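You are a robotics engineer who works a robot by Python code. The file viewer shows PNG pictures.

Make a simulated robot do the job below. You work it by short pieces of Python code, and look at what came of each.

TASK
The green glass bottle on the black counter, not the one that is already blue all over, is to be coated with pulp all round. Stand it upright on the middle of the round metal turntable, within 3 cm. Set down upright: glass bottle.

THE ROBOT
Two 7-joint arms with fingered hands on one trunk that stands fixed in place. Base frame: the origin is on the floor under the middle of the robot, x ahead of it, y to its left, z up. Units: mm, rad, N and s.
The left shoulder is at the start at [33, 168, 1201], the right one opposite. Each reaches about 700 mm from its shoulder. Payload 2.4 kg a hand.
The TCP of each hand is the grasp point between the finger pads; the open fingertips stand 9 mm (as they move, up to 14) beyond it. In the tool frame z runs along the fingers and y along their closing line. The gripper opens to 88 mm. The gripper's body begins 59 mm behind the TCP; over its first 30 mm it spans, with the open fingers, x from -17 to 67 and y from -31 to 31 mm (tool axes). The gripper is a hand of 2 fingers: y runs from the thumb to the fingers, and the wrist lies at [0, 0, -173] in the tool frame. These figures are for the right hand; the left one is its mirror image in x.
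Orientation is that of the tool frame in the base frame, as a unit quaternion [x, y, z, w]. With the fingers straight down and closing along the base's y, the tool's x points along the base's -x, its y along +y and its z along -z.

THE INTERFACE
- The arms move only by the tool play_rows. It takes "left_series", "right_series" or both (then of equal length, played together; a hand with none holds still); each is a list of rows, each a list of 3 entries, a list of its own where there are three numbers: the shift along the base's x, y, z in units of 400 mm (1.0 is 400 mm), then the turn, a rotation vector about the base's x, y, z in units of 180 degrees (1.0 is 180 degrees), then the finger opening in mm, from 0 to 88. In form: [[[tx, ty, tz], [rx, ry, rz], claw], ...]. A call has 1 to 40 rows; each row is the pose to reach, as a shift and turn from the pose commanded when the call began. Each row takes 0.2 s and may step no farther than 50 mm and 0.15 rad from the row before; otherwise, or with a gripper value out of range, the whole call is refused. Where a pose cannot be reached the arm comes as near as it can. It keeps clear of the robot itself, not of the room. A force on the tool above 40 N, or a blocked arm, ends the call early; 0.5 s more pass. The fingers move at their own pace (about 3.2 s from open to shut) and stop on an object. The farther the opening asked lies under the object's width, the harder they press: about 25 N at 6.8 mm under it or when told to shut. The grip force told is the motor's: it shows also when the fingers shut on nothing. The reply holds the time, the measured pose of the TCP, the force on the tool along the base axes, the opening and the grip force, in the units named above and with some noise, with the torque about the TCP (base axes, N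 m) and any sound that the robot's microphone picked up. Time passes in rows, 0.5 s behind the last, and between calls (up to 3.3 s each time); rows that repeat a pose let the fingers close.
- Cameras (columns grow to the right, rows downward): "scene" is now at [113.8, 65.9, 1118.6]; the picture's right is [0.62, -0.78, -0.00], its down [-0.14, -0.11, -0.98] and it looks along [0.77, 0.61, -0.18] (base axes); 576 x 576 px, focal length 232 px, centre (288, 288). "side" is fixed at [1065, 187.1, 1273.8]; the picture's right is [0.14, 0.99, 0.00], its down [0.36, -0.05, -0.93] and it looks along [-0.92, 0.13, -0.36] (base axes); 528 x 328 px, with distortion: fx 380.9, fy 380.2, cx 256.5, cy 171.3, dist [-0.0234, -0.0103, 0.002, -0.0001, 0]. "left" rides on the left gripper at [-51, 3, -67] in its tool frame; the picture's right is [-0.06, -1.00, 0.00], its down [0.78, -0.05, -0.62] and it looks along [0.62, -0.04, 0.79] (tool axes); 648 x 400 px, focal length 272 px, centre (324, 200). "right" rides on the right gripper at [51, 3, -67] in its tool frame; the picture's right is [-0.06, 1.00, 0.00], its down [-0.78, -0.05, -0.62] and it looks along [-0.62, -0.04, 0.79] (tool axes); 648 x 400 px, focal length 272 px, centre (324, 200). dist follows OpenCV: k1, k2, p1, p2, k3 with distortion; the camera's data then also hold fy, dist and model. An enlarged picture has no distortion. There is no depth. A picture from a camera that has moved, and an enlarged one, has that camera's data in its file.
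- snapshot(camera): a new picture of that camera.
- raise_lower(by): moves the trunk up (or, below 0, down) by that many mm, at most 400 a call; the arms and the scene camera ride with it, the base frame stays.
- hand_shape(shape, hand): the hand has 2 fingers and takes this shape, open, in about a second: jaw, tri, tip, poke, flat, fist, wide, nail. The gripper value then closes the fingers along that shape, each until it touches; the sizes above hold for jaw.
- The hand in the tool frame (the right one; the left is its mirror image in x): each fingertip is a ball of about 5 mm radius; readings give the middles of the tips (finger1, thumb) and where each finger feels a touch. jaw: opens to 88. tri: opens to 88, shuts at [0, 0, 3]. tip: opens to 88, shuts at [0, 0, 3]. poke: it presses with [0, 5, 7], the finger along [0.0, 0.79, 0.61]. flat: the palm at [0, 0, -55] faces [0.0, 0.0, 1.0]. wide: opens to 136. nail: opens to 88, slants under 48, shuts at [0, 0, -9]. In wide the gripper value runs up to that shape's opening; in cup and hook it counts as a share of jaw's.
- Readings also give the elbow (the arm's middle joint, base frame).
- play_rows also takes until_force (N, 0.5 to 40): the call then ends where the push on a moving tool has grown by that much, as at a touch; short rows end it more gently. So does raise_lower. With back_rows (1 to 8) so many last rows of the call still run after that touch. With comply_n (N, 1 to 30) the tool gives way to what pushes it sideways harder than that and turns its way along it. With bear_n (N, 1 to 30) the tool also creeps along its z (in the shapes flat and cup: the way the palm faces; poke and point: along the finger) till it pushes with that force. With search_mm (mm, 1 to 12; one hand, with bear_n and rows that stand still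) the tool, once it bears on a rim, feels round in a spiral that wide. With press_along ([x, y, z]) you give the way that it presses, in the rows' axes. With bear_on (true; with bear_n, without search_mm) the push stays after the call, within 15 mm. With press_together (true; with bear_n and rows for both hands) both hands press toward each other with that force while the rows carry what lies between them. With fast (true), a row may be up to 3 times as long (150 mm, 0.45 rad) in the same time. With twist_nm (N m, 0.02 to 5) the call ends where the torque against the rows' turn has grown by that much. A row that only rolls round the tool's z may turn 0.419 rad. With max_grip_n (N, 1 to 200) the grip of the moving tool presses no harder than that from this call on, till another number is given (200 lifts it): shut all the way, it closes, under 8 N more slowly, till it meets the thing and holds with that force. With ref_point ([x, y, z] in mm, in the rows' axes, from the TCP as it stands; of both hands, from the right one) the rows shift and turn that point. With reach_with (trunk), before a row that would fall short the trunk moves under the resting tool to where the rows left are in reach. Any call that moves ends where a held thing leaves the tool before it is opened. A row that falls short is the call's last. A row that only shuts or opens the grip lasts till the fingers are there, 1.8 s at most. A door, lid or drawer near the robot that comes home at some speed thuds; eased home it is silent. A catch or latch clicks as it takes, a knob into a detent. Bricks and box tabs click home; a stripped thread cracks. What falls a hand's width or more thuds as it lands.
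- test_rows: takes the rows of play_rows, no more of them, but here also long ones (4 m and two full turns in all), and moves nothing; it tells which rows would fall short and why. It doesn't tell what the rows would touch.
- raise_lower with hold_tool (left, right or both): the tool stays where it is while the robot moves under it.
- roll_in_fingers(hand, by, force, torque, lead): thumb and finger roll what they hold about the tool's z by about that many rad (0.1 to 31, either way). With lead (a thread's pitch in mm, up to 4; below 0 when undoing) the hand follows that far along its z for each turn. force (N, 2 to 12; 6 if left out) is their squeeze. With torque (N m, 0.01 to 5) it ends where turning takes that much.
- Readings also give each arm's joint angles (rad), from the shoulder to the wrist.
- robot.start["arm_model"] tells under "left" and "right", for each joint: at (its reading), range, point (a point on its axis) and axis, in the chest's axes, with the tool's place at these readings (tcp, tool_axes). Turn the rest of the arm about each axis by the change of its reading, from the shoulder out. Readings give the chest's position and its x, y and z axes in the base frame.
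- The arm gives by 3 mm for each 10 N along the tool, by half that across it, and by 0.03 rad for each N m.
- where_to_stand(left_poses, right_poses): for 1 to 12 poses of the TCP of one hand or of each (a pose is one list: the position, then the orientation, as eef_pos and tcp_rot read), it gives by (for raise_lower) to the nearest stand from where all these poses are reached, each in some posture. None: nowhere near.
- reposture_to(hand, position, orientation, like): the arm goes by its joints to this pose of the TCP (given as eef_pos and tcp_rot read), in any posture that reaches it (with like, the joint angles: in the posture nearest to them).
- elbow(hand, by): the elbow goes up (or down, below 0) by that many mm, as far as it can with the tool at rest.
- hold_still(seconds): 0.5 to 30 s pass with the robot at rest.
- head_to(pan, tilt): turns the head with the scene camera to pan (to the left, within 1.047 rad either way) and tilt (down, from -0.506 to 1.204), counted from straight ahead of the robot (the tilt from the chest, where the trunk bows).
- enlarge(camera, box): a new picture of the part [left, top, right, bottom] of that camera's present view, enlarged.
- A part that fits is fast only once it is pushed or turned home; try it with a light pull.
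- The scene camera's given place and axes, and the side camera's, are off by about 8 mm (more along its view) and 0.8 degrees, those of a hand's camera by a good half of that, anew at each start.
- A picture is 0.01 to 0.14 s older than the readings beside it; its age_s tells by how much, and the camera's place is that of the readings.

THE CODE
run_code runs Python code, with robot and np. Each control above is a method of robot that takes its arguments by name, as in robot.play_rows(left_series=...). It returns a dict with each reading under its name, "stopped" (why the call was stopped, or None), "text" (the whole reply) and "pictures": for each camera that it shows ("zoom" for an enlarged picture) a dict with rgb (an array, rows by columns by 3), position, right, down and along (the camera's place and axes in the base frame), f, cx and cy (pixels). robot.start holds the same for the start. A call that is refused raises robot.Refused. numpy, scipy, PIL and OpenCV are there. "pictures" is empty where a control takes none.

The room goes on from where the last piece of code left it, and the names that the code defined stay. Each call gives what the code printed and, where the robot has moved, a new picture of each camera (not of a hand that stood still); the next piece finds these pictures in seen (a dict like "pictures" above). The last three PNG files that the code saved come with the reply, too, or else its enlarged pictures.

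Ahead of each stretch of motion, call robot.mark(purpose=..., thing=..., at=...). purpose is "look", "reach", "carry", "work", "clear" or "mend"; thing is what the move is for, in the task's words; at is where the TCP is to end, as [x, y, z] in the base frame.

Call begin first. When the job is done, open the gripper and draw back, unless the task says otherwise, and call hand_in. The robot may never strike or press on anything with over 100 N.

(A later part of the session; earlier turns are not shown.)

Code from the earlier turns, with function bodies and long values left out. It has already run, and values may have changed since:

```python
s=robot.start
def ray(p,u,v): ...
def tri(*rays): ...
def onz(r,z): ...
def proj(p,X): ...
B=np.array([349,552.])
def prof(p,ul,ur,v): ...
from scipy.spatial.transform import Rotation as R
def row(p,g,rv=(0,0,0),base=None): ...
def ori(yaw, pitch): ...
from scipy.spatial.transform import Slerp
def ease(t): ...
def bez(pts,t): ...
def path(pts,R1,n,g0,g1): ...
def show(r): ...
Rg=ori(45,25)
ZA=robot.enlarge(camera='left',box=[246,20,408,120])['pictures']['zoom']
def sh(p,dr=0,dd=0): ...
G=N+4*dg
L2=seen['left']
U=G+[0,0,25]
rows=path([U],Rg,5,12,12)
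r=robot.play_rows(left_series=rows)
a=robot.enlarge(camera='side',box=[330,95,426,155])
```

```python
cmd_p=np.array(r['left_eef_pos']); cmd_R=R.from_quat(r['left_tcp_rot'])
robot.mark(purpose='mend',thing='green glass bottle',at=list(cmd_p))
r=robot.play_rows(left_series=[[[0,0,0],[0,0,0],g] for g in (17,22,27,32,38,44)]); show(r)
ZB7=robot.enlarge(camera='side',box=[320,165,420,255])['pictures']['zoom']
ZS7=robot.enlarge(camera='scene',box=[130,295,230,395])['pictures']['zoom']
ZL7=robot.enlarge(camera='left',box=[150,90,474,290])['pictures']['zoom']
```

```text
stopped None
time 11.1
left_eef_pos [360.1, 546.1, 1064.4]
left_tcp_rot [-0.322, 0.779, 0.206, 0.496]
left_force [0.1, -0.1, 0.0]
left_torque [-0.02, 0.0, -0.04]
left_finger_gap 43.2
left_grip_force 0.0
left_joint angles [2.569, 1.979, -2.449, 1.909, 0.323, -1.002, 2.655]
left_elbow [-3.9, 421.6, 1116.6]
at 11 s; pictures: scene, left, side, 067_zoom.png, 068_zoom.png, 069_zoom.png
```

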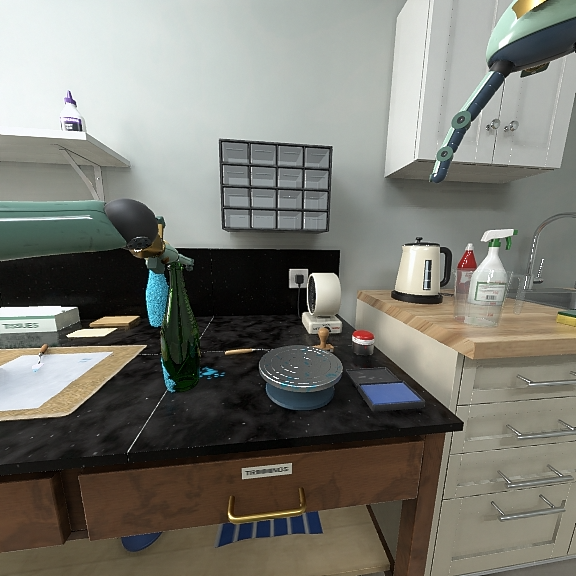

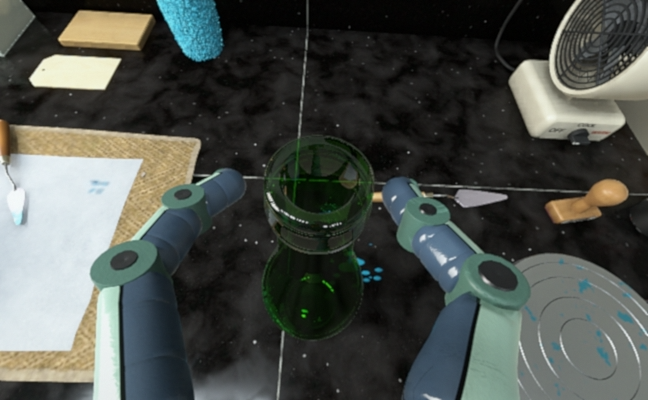

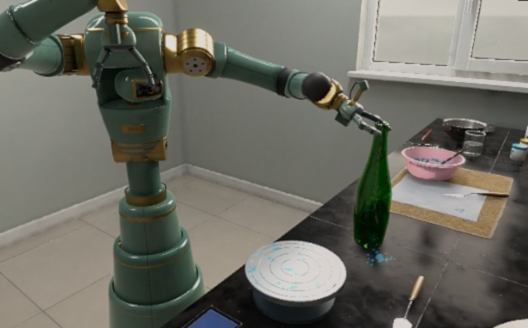

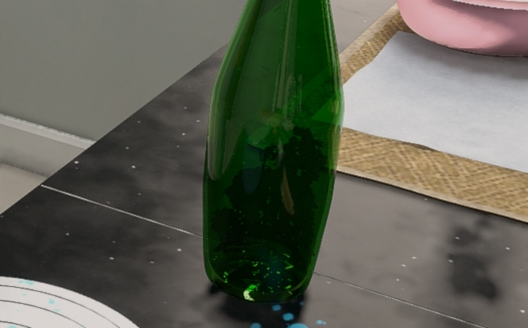

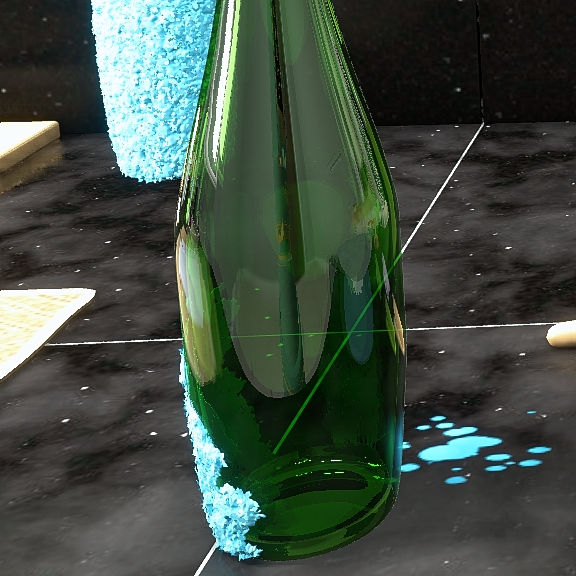

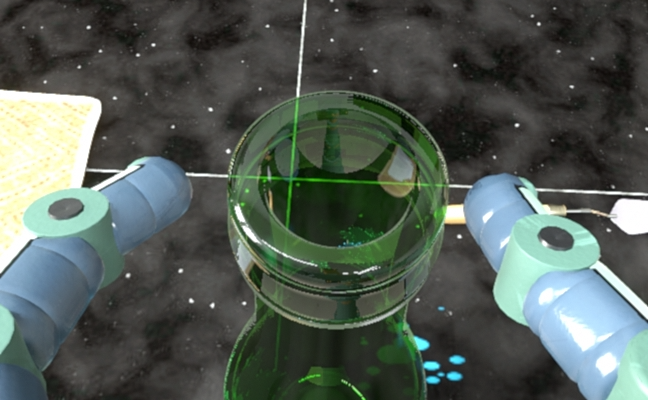

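```python
print('mouth',onz(ray(sh(ZL7,4.3),337,181),1080))
def env(p,pts,axis,zs):
    pts=np.array(pts,float); out=[]
    tt=np.linspace(0,len(pts)-1,200)
    rs=[ray(p,np.interp(t,range(len(pts)),pts[:,0]),np.interp(t,range(len(pts)),pts[:,1])) for t in tt]
    return np.array([min(np.linalg.norm((o+d*(z-o[2])/d[2])[:2]-axis) for o,d in rs) for z in zs])
zs=np.arange(830,990,10)
a=env(ZS7,[(214,0),(205,70),(192,140),(177,200),(176,240),(178,300),(184,380),(202,480)],B,zs)
b=env(ZS7,[(330,0),(352,70),(376,140),(395,195),(403,260),(406,340),(403,420),(398,490)],B,zs)
c=env(ZB7,[(246,0),(228,45),(213,90),(207,135),(203,190),(203,240),(205,270)],B,zs)
d=env(ZB7,[(329,0),(337,45),(343,90),(342,130),(334,190),(320,245),(311,280)],B,zs)
for x in zip(zs,(a+b).round(1),(c+d).round(1)): print(*x)
print(onz(ray(ZS7,184,350),885))
for yaw,pitch in((45,10),(40,10),(50,10),(45,5)):
    Rg=ori(yaw,pitch); dg=Rg.apply([0,0,1]); Rp=ori(20,pitch); dp=Rp.apply([0,0,1])
    G=np.array([359.5,544,915])+9*dg; T=np.array([512,335,977])+9*dp
    ps=[(G+[0,0,70]-15*dg,Rg),(G,Rg),(G+[0,0,100],Rg),(T+[0,0,40],Rp),(T,Rp),(T-110*dp,Rp)]
    print(yaw,pitch,robot.where_to_stand(left_poses=[list(p)+list(q.as_quat()) for p,q in ps])['text'],
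      robot.test_rows(left_series=[row(p,88,(q*cmd_R.inv()).as_rotvec(),base=cmd_p) for p,q in ps])['text'])
```

```text
mouth [ 359.8  541.3 1080. ]
830 72.3 70.4
840 74.0 72.2
850 75.6 74.0
860 77.1 75.8
870 78.7 77.0
880 78.9 77.4
890 78.9 77.6
900 79.0 77.7
910 78.3 77.3
920 77.3 76.3
930 76.1 74.6
940 72.8 71.2
950 67.5 66.8
960 62.2 62.3
970 57.2 57.2
980 52.4 51.8
[307.9 563.5 885. ]
45 10 by: 0.0 left hand would fall short: row 1, 2, 3, 4, 5, 6 (row 1: joint 1, 3 at its end (1 is at the shoulder); short by 30.0 mm and 0.105 rad; another posture of the arm reaches the last pose; with reach_with the robot looks for a place from which the rows are in reach)
left fingertips at the last pose, as now bent (base frame): [[413.0, 328.0, 995.0], [431.0, 276.0, 995.0]]
40 10 by: 0.0 left hand would fall short: row 2, 3, 4, 5, 6 (row 2: joint 2, 3 at its end (1 is at the shoulder); short by 76.0 mm and 0.0 rad; another posture of the arm reaches the last pose; with reach_with the robot looks for a place from which the rows are in reach)
left fingertips at the last pose, as now bent (base frame): [[413.0, 328.0, 995.0], [431.0, 276.0, 995.0]]
50 10 by: 0.0 left hand would fall short: row 1, 2, 3, 4, 5, 6 (row 1: joint 3, 7 at its end (1 is at the shoulder); short by 49.0 mm and 0.175 rad; another posture of the arm reaches the last pose; with reach_with the robot looks for a place from which the rows are in reach)
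left fingertips at the last pose, as now bent (base frame): [[413.0, 328.0, 995.0], [431.0, 276.0, 995.0]]
45 5 by: -100.0 left hand would fall short: row 1, 2, 3, 4, 5, 6 (row 1: joint 1, 2, 3 at its end (1 is at the shoulder); short by 28.0 mm and 0.122 rad; another posture of the arm reaches the last pose; with reach_with the robot looks for a place from which the rows are in reach)
left fingertips at the last pose, as now bent (base frame): [[412.0, 327.0, 987.0], [430.0, 276.0, 987.0]]
at 11 s; pictures: scene, side
```

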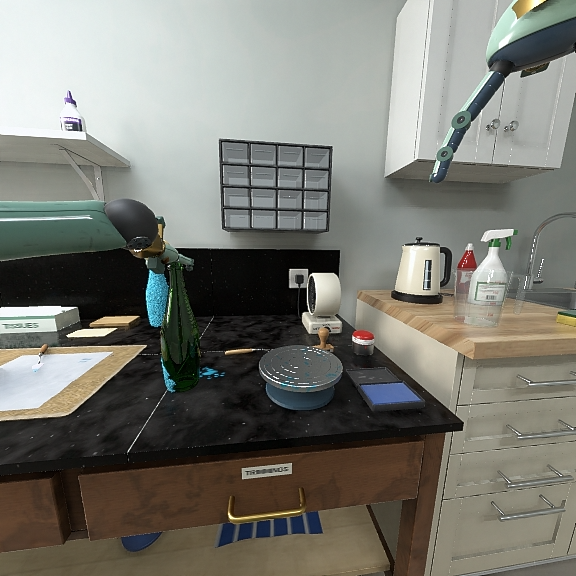

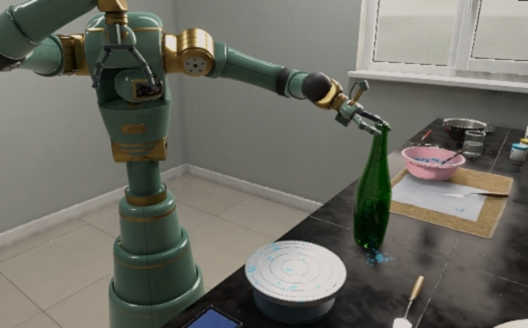

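```python
AX=np.array([359.8,542.0])
def plan(yaw,pitch,yp,z=917):
    Rg=ori(yaw,pitch); dg=Rg.apply([0,0,1]); Rp=ori(yp,pitch); dp=Rp.apply([0,0,1])
    G=np.array([*AX,z])+8*dg; T=np.array([512,335,z+62])+8*dp
    Rmid=Slerp([0,1],R.concatenate([cmd_R,Rg]))(0.5)
    return [(G+[0,0,75]-15*dg,Rmid),(G,Rg),(G+[0,0,100],Rg),(T+[0,0,40],Rp),(T,Rp),(T-90*dp+[0,0,20],Rp)]
for pitch in (10,15,20):
  for yaw,yp in((10,5),(20,10),(30,15),(45,25),(60,35),(75,50)):
    ps=plan(yaw,pitch,yp)
    print(yaw,pitch,robot.test_rows(left_series=[row(p,88,(q*cmd_R.inv()).as_rotvec(),base=cmd_p) for p,q in ps])['text'].split('\n')[0][:150])
M=s['arm_model']['left']
def fk(q,cp,ca):
    Rr=np.eye(3);t=np.zeros(3);pts=[]
    for i in range(7):
        p=np.array(M['point'][i]); pts.append(Rr@p+t)
        Ri=R.from_rotvec(np.array(M['axis'][i])*(q[i]-M['at'][i])).as_matrix()
        t=Rr@(p-Ri@p)+t; Rr=Rr@Ri
    C=np.array(ca).T
    return cp+C@(Rr@M['tcp']+t), C@Rr@np.array(M['tool_axes']).T, [cp+C@p for p in pts]
cp=np.array(r['chest position']);ca=r['chest axes']
print(fk(r['left_joint angles'],cp,ca)[0],r['left_eef_pos'])
```

```text
10 10 left hand would fall short: row 2, 4, 5, 6 (row 2: joint 1, 3 at its end (1 is at the shoulder); short by 7.0 mm and 0.035 rad; another posture of the
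20 10 left hand would fall short: row 2, 4, 5, 6 (row 2: joint 1, 2, 3 at its end (1 is at the shoulder); short by 7.0 mm and 0.017 rad; another posture of 
30 10 left hand would fall short: row 2, 4, 5, 6 (row 2: joint 1, 2, 3 at its end (1 is at the shoulder); short by 40.0 mm and 0.087 rad; another posture of
45 10 left hand would fall short: row 1, 2, 3, 4, 5, 6 (row 1: joint 3, 7 at its end (1 is at the shoulder); short by 31.0 mm and 0.052 rad; another posture
60 10 left hand would fall short: row 1, 2, 3, 4, 5, 6 (row 1: joint 3, 7 at its end (1 is at the shoulder); short by 41.0 mm and 0.105 rad; another posture
75 10 left hand would fall short: row 1, 2, 3, 4, 5, 6 (row 1: joint 3, 7 at its end (1 is at the shoulder); short by 47.0 mm and 0.192 rad; another posture
10 15 left hand would fall short: row 2, 4, 5, 6 (row 2: joint 1, 3 at its end (1 is at the shoulder); short by 3.0 mm and 0.017 rad; another posture of the
20 15 left hand would fall short: row 4, 5, 6 (row 4: joint 1, 3 at its end (1 is at the shoulder); short by 204.0 mm and 0.14 rad; another posture of the a
30 15 left hand would fall short: row 2, 4, 5, 6 (row 2: joint 1, 2, 3 at its end (1 is at the shoulder); short by 28.0 mm and 0.052 rad; another posture of
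45 15 left hand would fall short: row 1, 2, 3, 4, 5, 6 (row 1: joint 3, 7 at its end (1 is at the shoulder); short by 25.0 mm and 0.035 rad; another posture
60 15 left hand would fall short: row 1, 2, 3, 4, 5, 6 (row 1: joint 3, 7 at its end (1 is at the shoulder); short by 37.0 mm and 0.087 rad; another posture
75 15 left hand would fall short: row 1, 2, 3, 4, 5, 6 (row 1: joint 3, 7 at its end (1 is at the shoulder); short by 45.0 mm and 0.175 rad; another posture
10 20 left hand would fall short: row 4, 5, 6 (row 4: joint 1, 3 at its end (1 is at the shoulder); short by 193.0 mm and 0.052 rad; another posture of the 
20 20 left hand would fall short: row 4, 5, 6 (row 4: joint 1, 3 at its end (1 is at the shoulder); short by 206.0 mm and 0.14 rad; another posture of the a
30 20 left hand would fall short: row 2, 4, 5, 6 (row 2: joint 1, 2, 3 at its end (1 is at the shoulder); short by 21.0 mm and 0.035 rad; another posture of
45 20 left hand would fall short: row 1, 2, 3, 4, 5, 6 (row 1: joint 3, 7 at its end (1 is at the shoulder); short by 21.0 mm and 0.017 rad; another posture
60 20 left hand would fall short: row 1, 2, 3, 4, 5, 6 (row 1: joint 3, 7 at its end (1 is at the shoulder); short by 34.0 mm and 0.07 rad; another posture 
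75 20 left hand would fall short: row 1, 2, 3, 4, 5, 6 (row 1: joint 3, 7 at its end (1 is at the shoulder); short by 43.0 mm and 0.175 rad; another posture
[ 356.48995447  544.35297162 1067.55205   ] [360.1, 546.1, 1064.4]
at 11 s; pictures: scene, side
```

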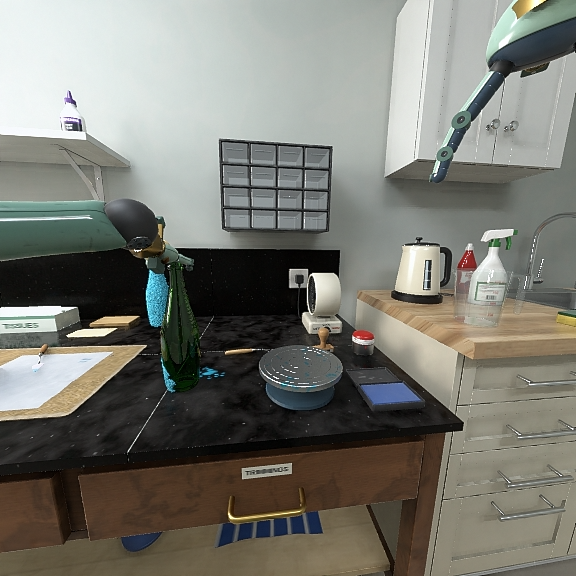

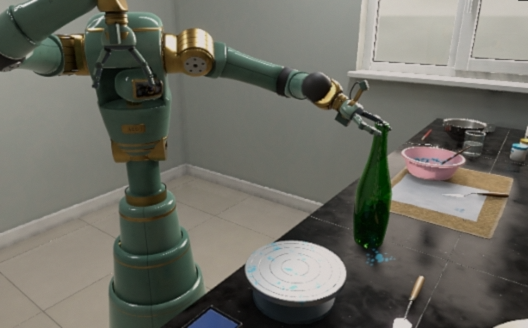

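```python
from scipy.optimize import least_squares, minimize
lo,hi=np.array(M['range']).T
q_now=np.array(r['left_joint angles'])
def best(p,Rt,q0,cp,ca):
    def con(x):
        a,b,_=fk(x[:7],cp,ca); return np.r_[(a-p)/200,R.from_matrix(b@Rt.as_matrix().T).as_rotvec()]
    res=minimize(lambda x:-x[7]+0.02*np.sum((x[:7]-q0)**2),np.r_[q0,0],constraints=[{'type':'eq','fun':con},{'type':'ineq','fun':lambda x:np.r_[x[:7]-lo-x[7],hi-x[:7]-x[7]]}],method='SLSQP')
    return res.x[:7],res.x[7],res.success
for dz in (-100,-150,-200,-250):
  for yaw,yp in((15,0),(30,10),(45,20)):
    q=q_now.copy(); out=[]; ps=[(cmd_p,cmd_R)]+plan(yaw,12,yp)
    for p,Rt in ps:
        q,m,ok=best(p,Rt,q,cp+[0,0,dz],ca); out.append((round(float(m),2) if ok else None,q.round(2)))
    print(dz,yaw,[o[0] for o in out],out[2][1],out[5][1])
```

```text
-100 15 [0.48, 0.46, 0.03, 0.64, 0.69, 0.73, 0.33] [ 2.43  2.04 -2.54  1.59  0.33 -0.03  2.48] [ 0.43  1.03 -0.31  1.78  0.4  -0.54  2.27]
-100 30 [0.48, 0.34, 0.06, 0.39, 0.64, 0.68, 0.24] [ 2.9   2.44 -2.5   1.73  0.43 -0.49  1.89] [ 0.41  0.86 -0.21  1.83  0.17 -0.77  2.32]
-100 45 [0.48, 0.22, -0.04, 0.18, 0.63, 0.67, 0.22] [ 3.01  2.49 -2.6   1.79 -0.1  -0.72  2.33] [ 0.44  0.69 -0.17  1.85 -0.05 -0.95  2.33]
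-150 15 [0.57, 0.58, 0.34, 0.64, 0.68, 0.69, 0.31] [ 2.11  1.95 -2.22  1.69  0.3  -0.08  2.66] [ 0.6   1.14 -0.42  1.83  0.5  -0.62  2.31]
-150 30 [0.57, 0.49, 0.18, 0.57, 0.63, 0.64, 0.22] [ 2.37  2.01 -2.39  1.82  0.06 -0.49  2.82] [ 0.56  0.98 -0.3   1.88  0.28 -0.87  2.37]
-150 45 [0.57, 0.37, -0.0, 0.33, 0.61, 0.62, 0.19] [ 2.53  1.96 -2.57  1.88 -0.08 -0.89  3.01] [ 0.58  0.82 -0.26  1.89  0.07 -1.08  2.38]
-200 15 [0.65, 0.6, 0.64, 0.66, 0.7, 0.68, 0.33] [ 1.78  1.93 -1.85  1.74  0.72 -0.13  2.36] [ 0.87  1.23 -0.6   1.84  0.63 -0.68  2.32]
-200 30 [0.65, 0.55, 0.39, 0.63, 0.65, 0.63, 0.24] [ 2.29  1.98 -2.18  1.88  0.33 -0.57  2.61] [ 0.77  1.07 -0.42  1.89  0.4  -0.95  2.38]
-200 45 [0.65, 0.48, 0.18, 0.45, 0.63, 0.61, 0.22] [ 2.5   1.94 -2.39  1.94  0.1  -0.95  2.82] [ 0.77  0.91 -0.36  1.9   0.19 -1.18  2.39]
-250 15 [0.57, 0.65, 0.63, 0.73, 0.75, 0.7, 0.39] [ 1.75  1.93 -1.65  1.76  1.19 -0.27  1.92] [ 1.24  1.28 -0.89  1.81  0.78 -0.73  2.3 ]
-250 30 [0.57, 0.6, 0.57, 0.69, 0.7, 0.65, 0.3] [ 2.25  1.95 -1.99  1.9   0.55 -0.67  2.43] [ 1.02  1.11 -0.55  1.86  0.53 -1.02  2.35]
-250 45 [0.57, 0.55, 0.33, 0.53, 0.69, 0.64, 0.28] [ 2.51  1.9  -2.24  1.96  0.27 -1.02  2.67] [ 0.98  0.95 -0.45  1.87  0.31 -1.26  2.36]
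at 11 s; pictures: none, as the robot has not moved
```

```python
robot.mark(purpose='mend',thing='green glass bottle',at=list(cmd_p))
r=robot.hand_shape(shape='wide',hand='left'); show(r); print(r['left_fingertips'])
r=robot.raise_lower(by=-220,hold_tool='left'); print(r['text'])
```

```text
stopped None
time 12.0
left_eef_pos [360.1, 546.0, 1064.4]
left_tcp_rot [-0.323, 0.779, 0.207, 0.496]
left_force [0.8, -0.5, -0.5]
left_torque [-0.04, 0.0, 0.0]
left_finger_gap 132.5
left_grip_force 0.1
left_joint angles [2.569, 1.979, -2.449, 1.909, 0.323, -1.002, 2.655]
left_elbow [-3.9, 421.6, 1116.6]
[[-0.6, 70.3, -10.2], [-0.3, -72.9, -14.3]]
time: 16.0
left_eef_pos: [361.6, 545.3, 1066.3]
left_tcp_rot: [-0.321, 0.779, 0.206, 0.498]
left_force: [-0.4, -0.5, -0.3]
left_torque: [-0.02, -0.03, 0.01]
left_finger_gap: 136.4
left_grip_force: 0.2
left_shape: wide
left_fingertips: [[-0.2, 73.3, -13.6], [0.3, -72.6, -14.8]]
left_joint angles: [2.779, 1.714, -1.847, 1.843, 0.808, -1.484, 2.217]
left_elbow: [64.7, 438.4, 967.5]
right_eef_pos: [354.5, 43.8, 952.4]
right_tcp_rot: [0.0, 1.0, -0.002, -0.001]
right_force: [-0.7, -0.2, -0.1]
right_torque: [0.0, -0.02, 0.0]
right_finger_gap: 88.1
right_grip_force: 0.2
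right_shape: jaw
right_fingertips: [[-0.4, 48.6, 4.2], [-0.1, -49.3, 3.9]]
right_joint angles: [1.833, 0.143, -1.126, 1.698, 1.724, -2.012, 0.037]
right_elbow: [332.1, -182.6, 1017.1]
trunk travel left (down, up): [-211.0, 639.0]
chest position: [47.7, 1.9, 984.6]
chest axes: [[0.9841, -0.0003, -0.1773], [0.0, 1.0, -0.0019], [0.1773, 0.0019, 0.9841]]
head pan, tilt: [0.668, 0.182]
at 16 s; pictures: scene, right, left, side
```

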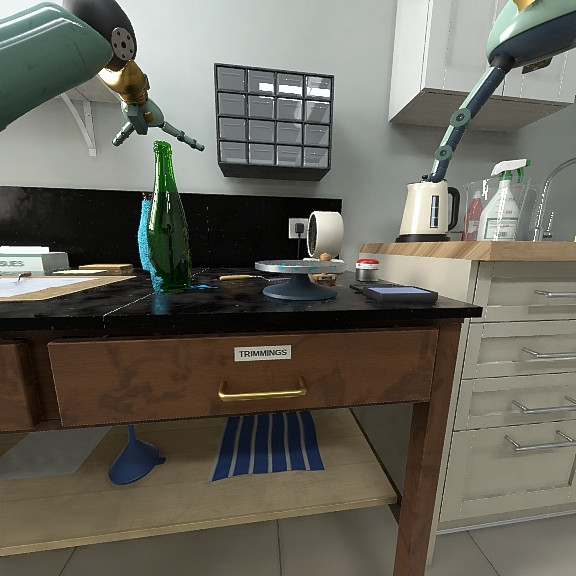

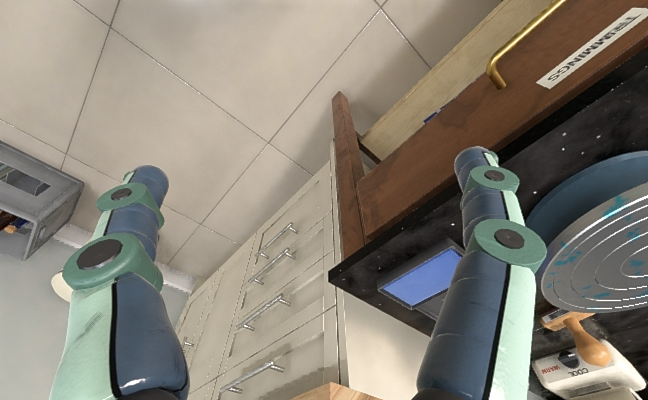

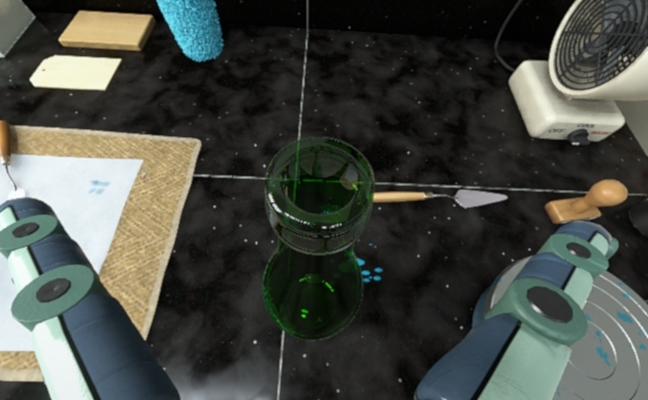

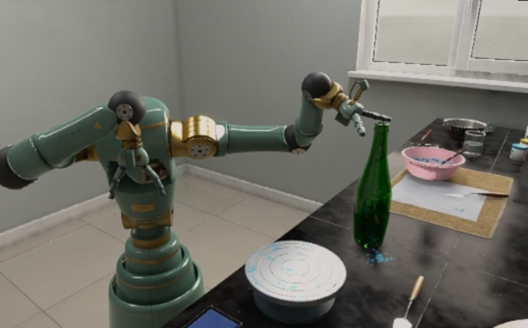

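```python
cmd_p=np.array(r['left_eef_pos']); cmd_R=R.from_quat(r['left_tcp_rot'])
print('mouth',onz(ray(sh(seen['left'],4.3),320,183.5),1080))
for pitch in (8,12):
  for yaw,yp in((20,5),(30,10),(35,15),(45,20)):
    ps=plan(yaw,pitch,yp)
    print(yaw,pitch,robot.test_rows(left_series=[row(p,88,(q*cmd_R.inv()).as_rotvec(),base=cmd_p) for p,q in ps])['text'].split('\n')[0][:150])
ZS8=robot.enlarge(camera='scene',box=[135,125,355,345])['pictures']['zoom']
ZS9=robot.enlarge(camera='scene',box=[250,225,355,330])['pictures']['zoom']
print(ZS8['position'])
```

```text
mouth [ 359.5  540.7 1080. ]
20 8 every row is in reach
30 8 every row is in reach
35 8 every row is in reach
45 8 every row is in reach
20 12 every row is in reach
30 12 every row is in reach
35 12 every row is in reach
45 12 every row is in reach
[120.6  65.7 900.7]
at 16 s; pictures: scene, side, 110_zoom.png, 111_zoom.png
```

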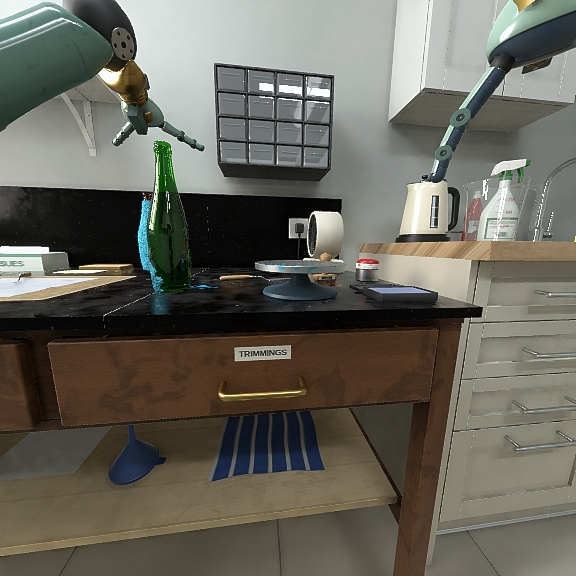

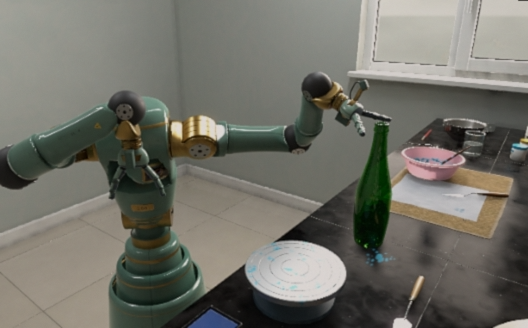

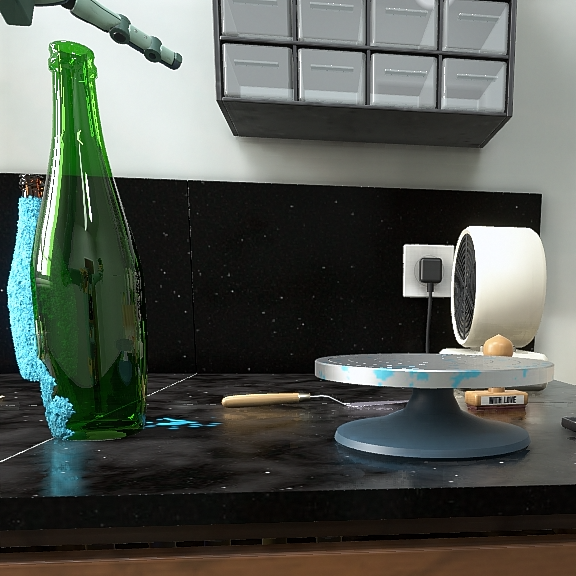

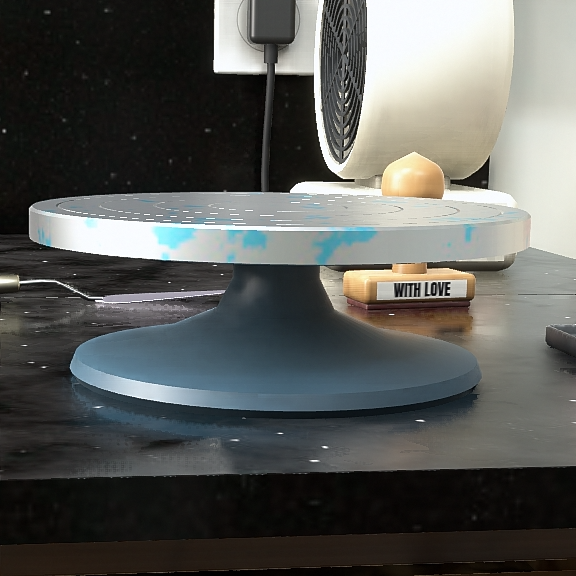

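```python
AX=np.array([359.6,541.5])
Rg=ori(33,10); dg=Rg.apply([0,0,1]); G=np.array([*AX,917])+7*dg
pts=[cmd_p-22*dg+[0,0,-40],G-25*dg+[0,0,15],G]
rows=path(pts,Rg,10,136,100)
# clearance of gripper body to the bottle
Rb=lambda z: np.interp(z,[797,867,900,927,950,980,1007,1040,1081,1082],[32,39.5,39.5,38,33,26,20,16,16,-99])
for rw in rows:
    p=cmd_p+400*np.array(rw[0]); Rr=R.from_rotvec(np.pi*np.array(rw[1]))*cmd_R
    X=p+Rr.apply([[x,y,-57] for x in np.linspace(-67,17,12) for y in (-15,0,15)])
    print(round(float(np.min(np.linalg.norm(X[:,:2]-AX,axis=1)-Rb(X[:,2]))),1),end=' ')
t=robot.test_rows(left_series=rows)['text']; print(t)
if t.startswith('every row'):
    robot.mark(purpose='reach',thing='green glass bottle',at=list(G))
    r=robot.play_rows(left_series=rows); cmd_p=G.copy(); cmd_R=Rg; show(r); print(G,r['left_fingertips'])
    ZB8=robot.enlarge(camera='side',box=[300,150,430,240])['pictures']['zoom']
```

```text
37.5 39.0 36.1 31.1 30.3 31.3 26.9 19.7 13.4 11.2 every row is in reach
left fingertips at the last pose, as now bent (base frame): [[313.0, 599.0, 917.0], [392.0, 477.0, 917.0]]
stopped None
time 18.4
left_eef_pos [364.3, 547.4, 914.2]
left_tcp_rot [-0.22, 0.735, 0.183, 0.615]
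left_force [-0.3, -0.5, -0.7]
left_torque [-0.03, 0.03, 0.02]
left_finger_gap 103.6
left_grip_force 6.9
left_joint angles [2.578, 2.171, -2.112, 2.011, 0.45, -0.702, 2.321]
left_elbow [-15.7, 405.5, 875.2]
[365.38150494 545.25455321 915.78446276] [[0.4, 59.0, -2.4], [-0.3, -53.2, 0.1]]
at 18 s; pictures: scene, left, side, 115_zoom.png
```

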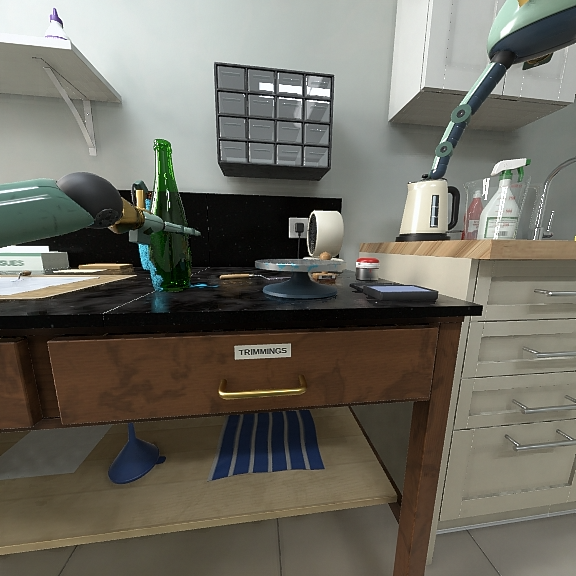

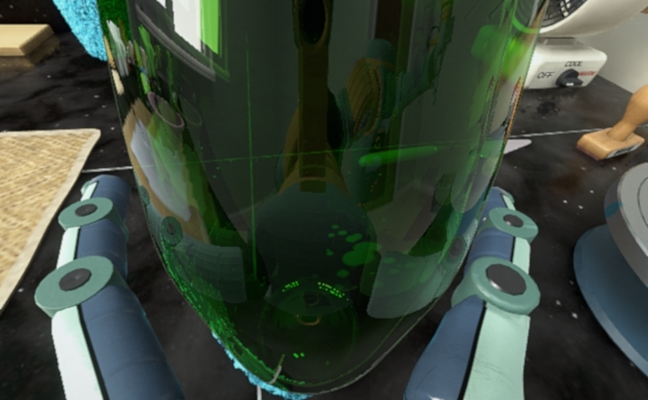

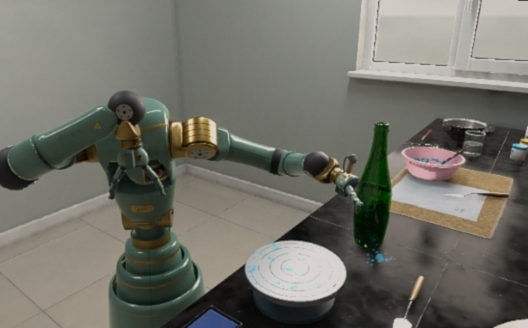

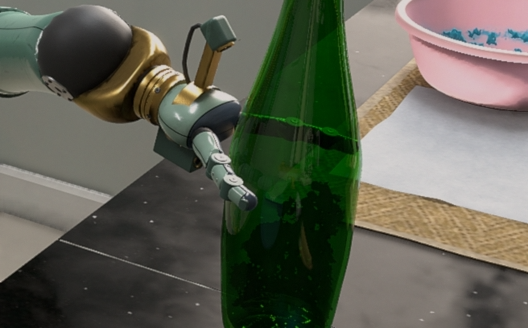

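```python
d=np.array([1.0,-1.6,1.5])
robot.mark(purpose='reach',thing='green glass bottle',at=list(np.array(r['left_eef_pos'])+d))
rows=[[list(d/400*min(1,(i+1)/2)),[0,0,0],66] for i in range(3)]
r=robot.play_rows(left_series=rows); show(r); print(r['left_fingertips'],r.get('left_touch'))
ZB8=robot.enlarge(camera='side',box=[300,150,430,240])['pictures']['zoom']
```

```text
stopped None
time 19.5
left_eef_pos [365.1, 545.6, 915.9]
left_tcp_rot [-0.221, 0.734, 0.183, 0.616]
left_force [0.0, 0.9, 0.0]
left_torque [-0.02, -0.03, 0.02]
left_finger_gap 74.6
left_grip_force 25.1
left_joint angles [2.581, 2.169, -2.114, 2.021, 0.447, -0.716, 2.328]
left_elbow [-15.8, 406.1, 872.3]
[[0.6, 40.4, 2.8], [-0.3, -39.7, 5.0]] [[0.2, 37.8, 0.7], [0.3, -37.2, -5.2]]
at 19 s; pictures: scene, left, side, 118_zoom.png
```

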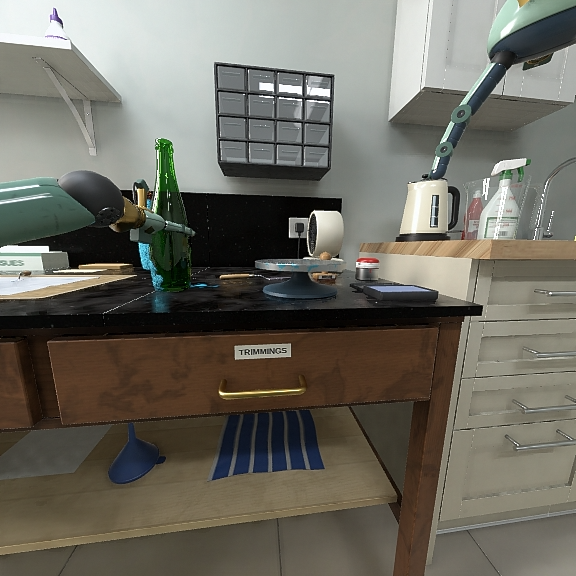

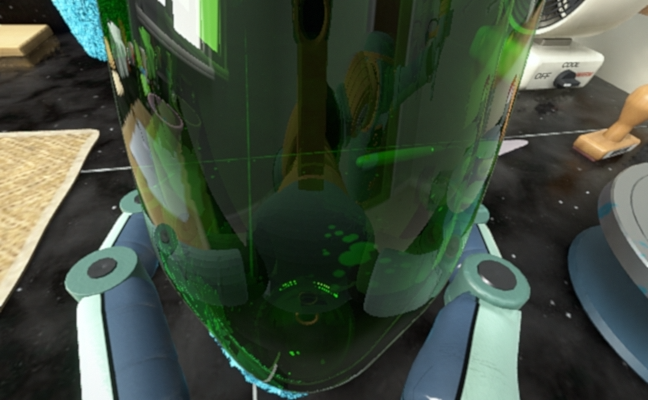

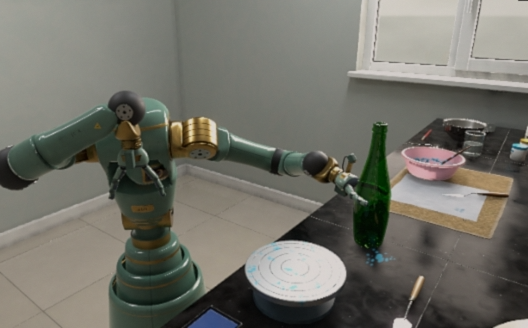

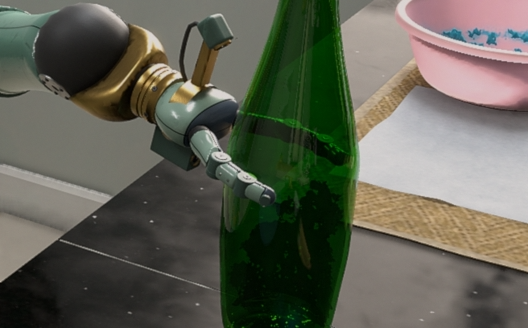

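```python
cmd_p=np.array(r['left_eef_pos']); G=cmd_p.copy()
U=G+[0,0,25]
rows=path([U],Rg,4,66,66)
robot.mark(purpose='carry',thing='green glass bottle',at=list(U))
r=robot.play_rows(left_series=rows); cmd_p=U.copy(); show(r); print(r['left_fingertips'],r.get('left_touch'))
ZB9=robot.enlarge(camera='side',box=[310,100,440,265])['pictures']['zoom']
ZS10=robot.enlarge(camera='scene',box=[90,115,280,305])['pictures']['zoom']
```

```text
stopped None
time 20.8
left_eef_pos [364.3, 545.6, 940.3]
left_tcp_rot [-0.22, 0.735, 0.182, 0.615]
left_force [-0.8, -0.5, -4.9]
left_torque [0.01, -0.01, -0.03]
left_finger_gap 70.5
left_grip_force 16.7
left_joint angles [2.553, 2.133, -2.026, 2.037, 0.524, -0.771, 2.3]
left_elbow [-12.9, 408.2, 882.2]
[[0.6, 39.6, 3.3], [0.3, -41.3, 4.3]] [[-0.1, 37.1, 0.2], [0.2, -37.9, -6.7]]
at 21 s; pictures: scene, left, side, 121_zoom.png, 122_zoom.png
```

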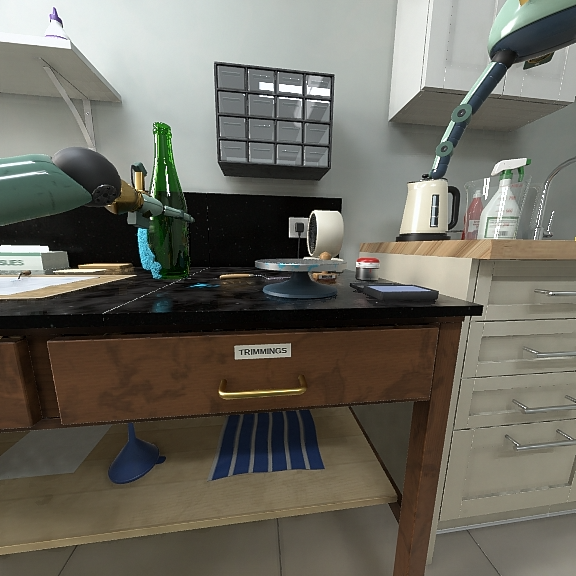

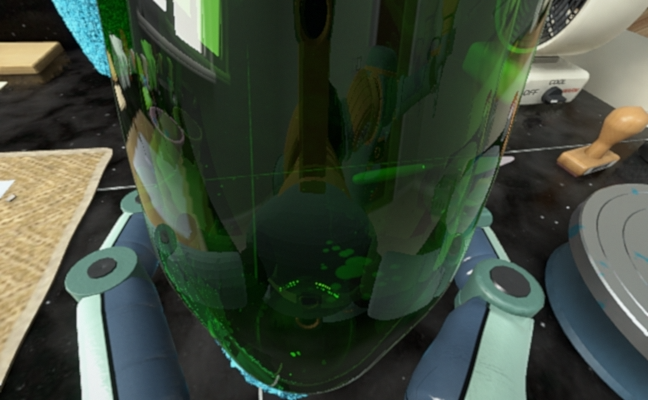

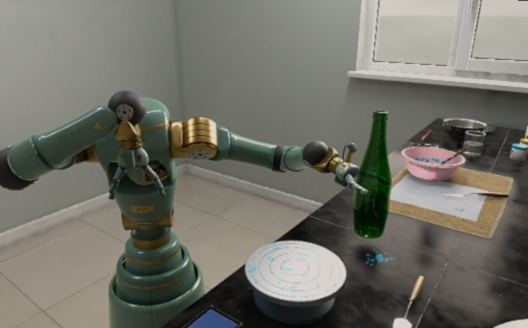

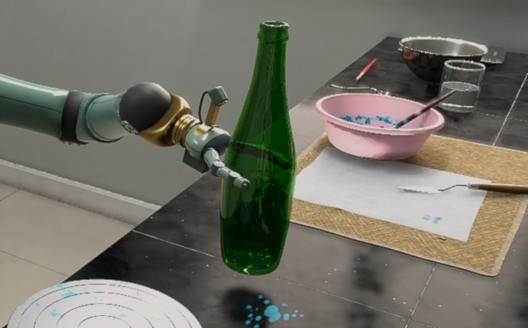

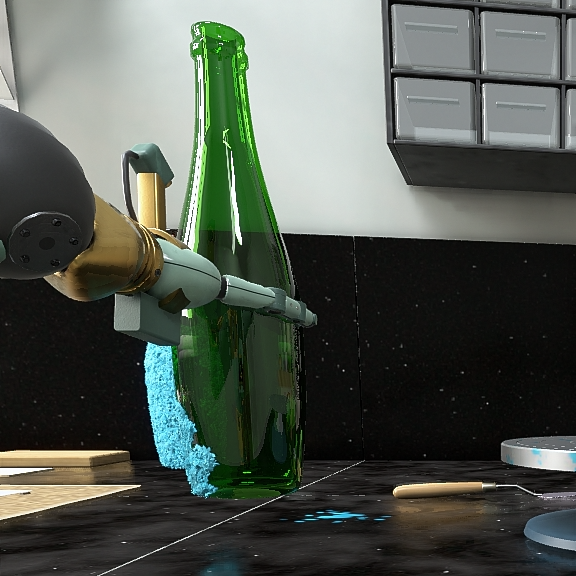

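```python
Rp=ori(13,10); dp=Rp.apply([0,0,1])
T=np.array([511,336,G[2]+62])+6*dp*[1,1,0]
H=T+[0,0,20]
rows=path([G+[0,0,115],T+[0,0,58],H],Rp,18,60,60)
t=robot.test_rows(left_series=rows+[row(T-[0,0,8],60,(Rp*cmd_R.inv()).as_rotvec(),base=cmd_p)])['text']; print(t)
if t.startswith('every row'):
    robot.mark(purpose='carry',thing='green glass bottle',at=list(H))
    r=robot.play_rows(left_series=rows); cmd_p=H.copy(); cmd_R=Rp; show(r); print(H,Rp.as_quat(),r['left_fingertips'],r.get('left_touch'))
    ZB10=robot.enlarge(camera='side',box=[200,90,400,320])['pictures']['zoom']
    ZS11=robot.enlarge(camera='scene',box=[190,85,410,305])['pictures']['zoom']
    ZB11=robot.enlarge(camera='side',box=[236,218,356,318])['pictures']['zoom']
```

```text
every row is in reach
left fingertips at the last pose, as now bent (base frame): [[511.0, 375.0, 970.0], [530.0, 297.0, 969.0]]
stopped None
time 24.6
left_eef_pos [516.4, 336.7, 999.0]
left_tcp_rot [-0.087, 0.761, 0.073, 0.638]
left_force [-0.2, 0.1, -4.1]
left_torque [-0.03, -0.02, -0.03]
left_finger_gap 70.1
left_grip_force 24.9
left_joint angles [2.377, 1.374, -2.061, 2.061, 0.426, -0.916, 2.93]
left_elbow [132.6, 430.5, 1014.3]
[516.75740316 337.32920125 997.9       ] [-0.08671869  0.7611202   0.07276562  0.63865568] [[0.6, 39.6, 3.3], [-0.1, -39.3, 3.3]] [[-0.3, 38.6, 1.0], [-0.8, -38.9, -7.9]]
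at 25 s; pictures: scene, left, side, 126_zoom.png, 127_zoom.png, 128_zoom.png
```

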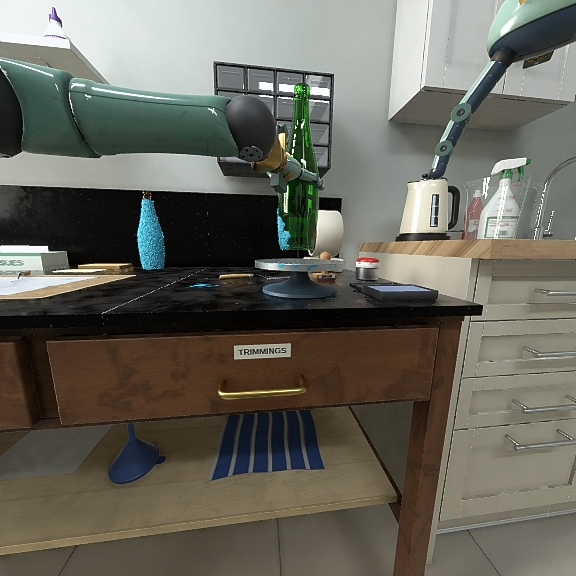

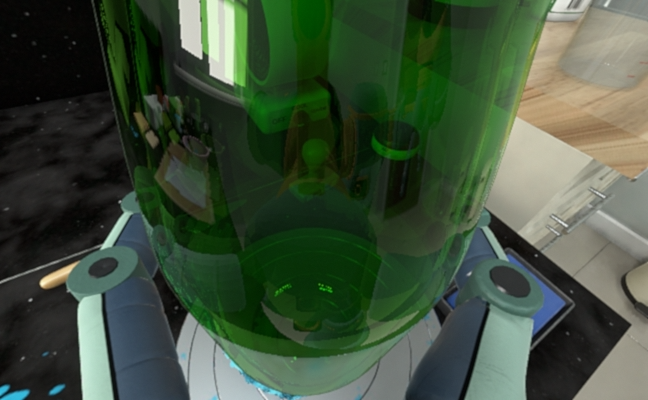

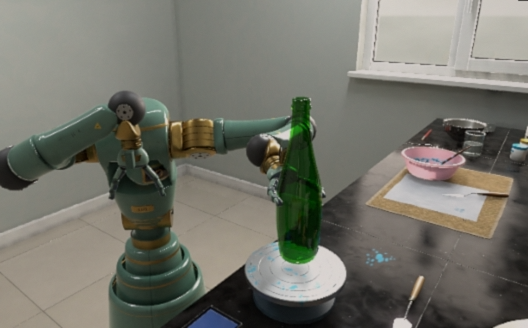

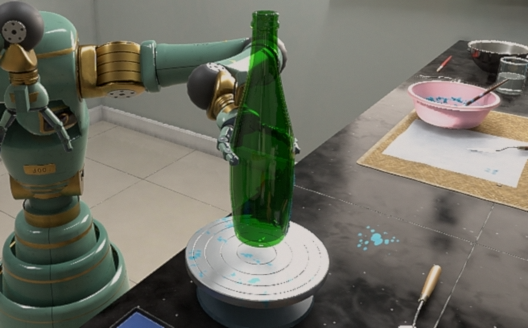

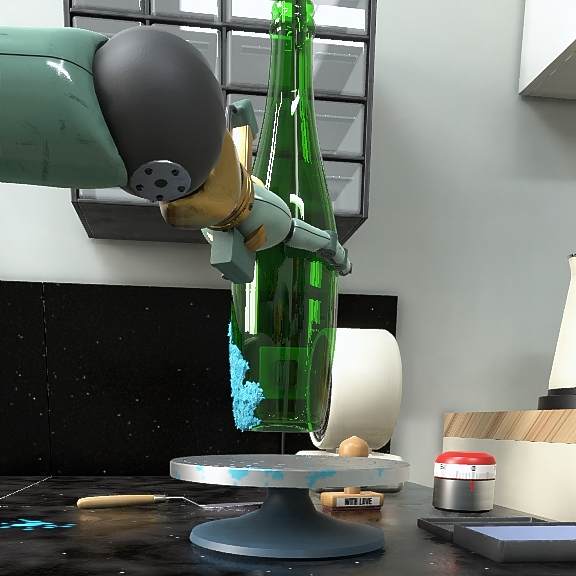

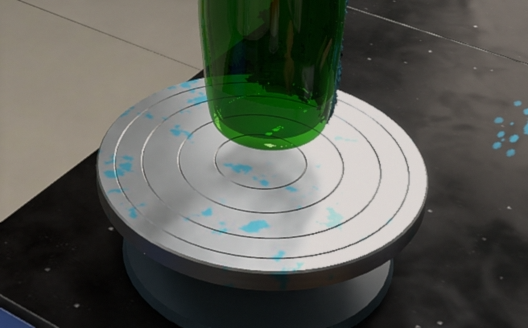

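```python
dl=[(2,-2,-3),(4.5,-4,-7),(5.3,-4.8,-11.5),(5.3,-4.8,-16),(5.3,-4.8,-19),(5.3,-4.8,-21),(5.3,-4.8,-22.5),(5.3,-4.8,-24),(5.3,-4.8,-25.5),(5.3,-4.8,-27)]
rows=[[list(np.array(d)/400),[0,0,0],60] for d in dl]
robot.mark(purpose='carry',thing='green glass bottle',at=list(H+[5.3,-4.8,-22]))
r=robot.play_rows(left_series=rows,until_force=4); show(r); print(r['left_fingertips'],r.get('left_touch'))
ZS12=robot.enlarge(camera='scene',box=[250,205,355,310])['pictures']['zoom']
ZB12=robot.enlarge(camera='side',box=[236,218,356,318])['pictures']['zoom']
```

```text
stopped stopped in row 9 (left hand): the force on the tool changed by as much as was asked; the commanded pose now lies on the row's line, as far along as the tool got
time 26.8
left_eef_pos [521.4, 331.2, 977.9]
left_tcp_rot [-0.087, 0.762, 0.072, 0.637]
left_force [0.2, -0.5, -2.3]
left_torque [-0.03, 0.0, -0.01]
left_finger_gap 70.0
left_grip_force 24.5
left_joint angles [2.208, 1.36, -1.963, 2.059, 0.333, -0.922, 3.0]
left_elbow [140.5, 423.5, 1005.2]
[[0.6, 39.6, 3.3], [-0.1, -39.3, 3.3]] [[0.2, 37.7, 1.6], [0.0, -39.2, -8.0]]
at 27 s; pictures: scene, left, side, 131_zoom.png, 132_zoom.png
```

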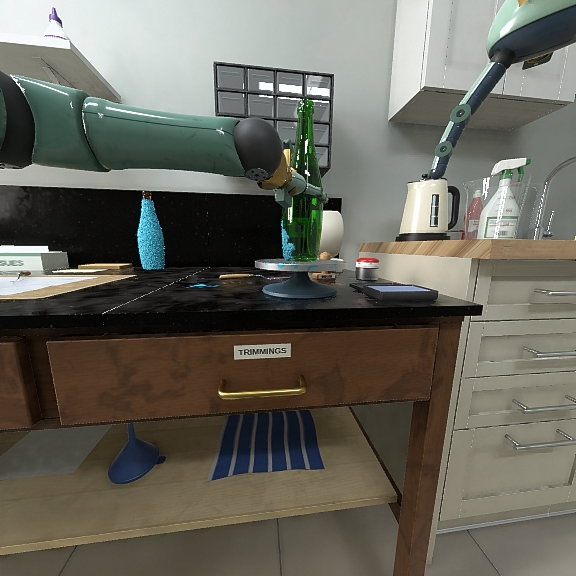

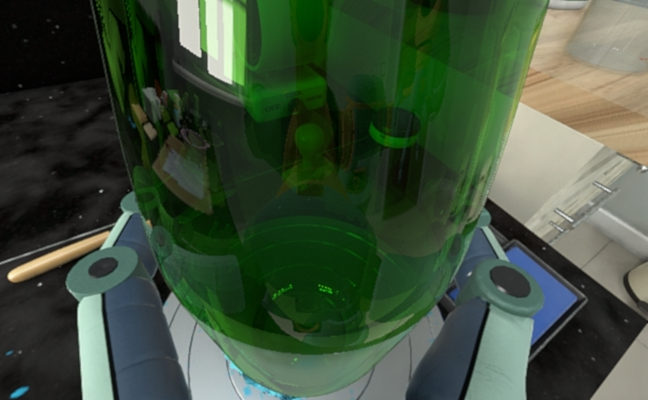

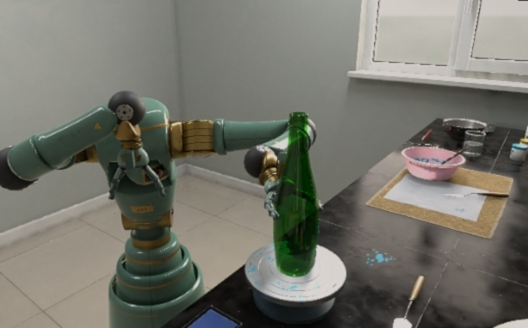

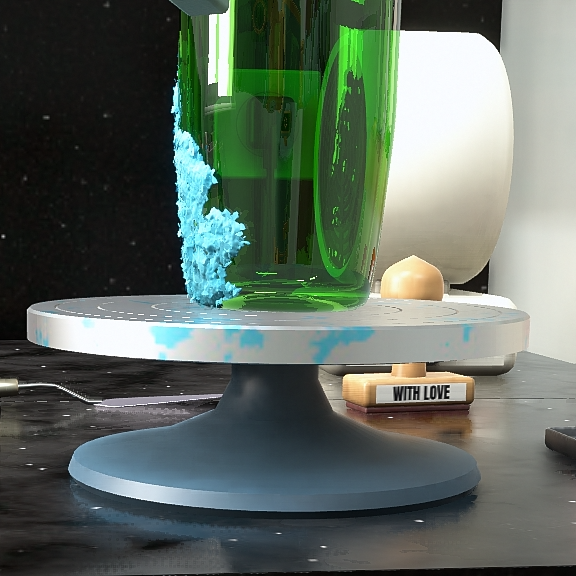

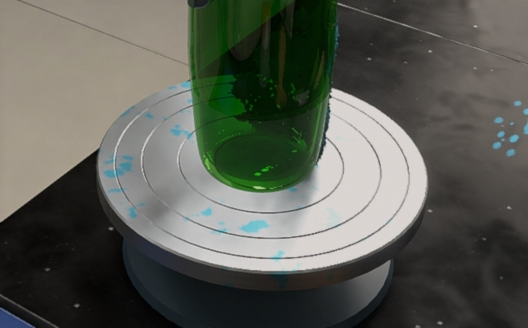

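```python
cmd_p=np.array(r['left_eef_pos']); cmd_R=Rp
E=cmd_p-115*dp+[0,12,15]; Re=ori(8,25)
rows=[[[0,0,-0.5/400],[0,0,0],85],[[0,0,-0.5/400],[0,0,0],112]]+path([cmd_p-65*dp,E],Re,9,118,118)
t=robot.test_rows(left_series=rows)['text']; print(t)
if t.startswith('every row'):
    robot.mark(purpose='clear',thing='green glass bottle',at=list(E))
    r=robot.play_rows(left_series=rows); print(r['text'])
    ZS13=robot.enlarge(camera='scene',box=[190,85,410,305])['pictures']['zoom']
    ZB13=robot.enlarge(camera='side',box=[236,218,356,318])['pictures']['zoom']
```

```text
every row is in reach
left fingertips at the last pose, as now bent (base frame): [[409.0, 357.0, 1011.0], [421.0, 279.0, 1011.0]]
time: 30.7
left_eef_pos: [411.7, 317.5, 1013.9]
left_tcp_rot: [-0.059, 0.84, 0.038, 0.538]
left_force: [-0.4, -0.2, 0.2]
left_torque: [-0.01, 0.0, 0.01]
left_finger_gap: 119.5
left_grip_force: 0.1
left_shape: wide
left_fingertips: [[0.4, 63.5, -6.2], [-0.2, -64.7, -7.4]]
left_joint angles: [2.416, 1.627, -1.714, 2.354, 1.037, -1.23, 2.491]
left_elbow: [76.4, 441.2, 982.4]
right_eef_pos: [354.5, 45.2, 951.8]
right_tcp_rot: [0.0, 1.0, -0.002, -0.001]
right_force: [-0.4, -0.6, 1.1]
right_torque: [-0.01, 0.02, -0.01]
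right_finger_gap: 88.1
right_grip_force: 0.1
right_shape: jaw
right_fingertips: [[-0.4, 48.6, 4.2], [-0.1, -49.3, 3.9]]
right_joint angles: [1.84, 0.14, -1.121, 1.693, 1.73, -2.016, 0.037]
right_elbow: [336.2, -181.4, 1014.5]
left joints allow a turn about the tool's z of: [5.411, -0.524]
trunk travel left (down, up): [-211.0, 639.0]
chest position: [48.5, 1.7, 981.7]
chest axes: [[0.9837, -0.0003, -0.1796], [0.0, 1.0, -0.0016], [0.1796, 0.0016, 0.9837]]
head pan, tilt: [0.668, 0.182]
at 31 s; pictures: scene, left, side, 136_zoom.png, 137_zoom.png
```

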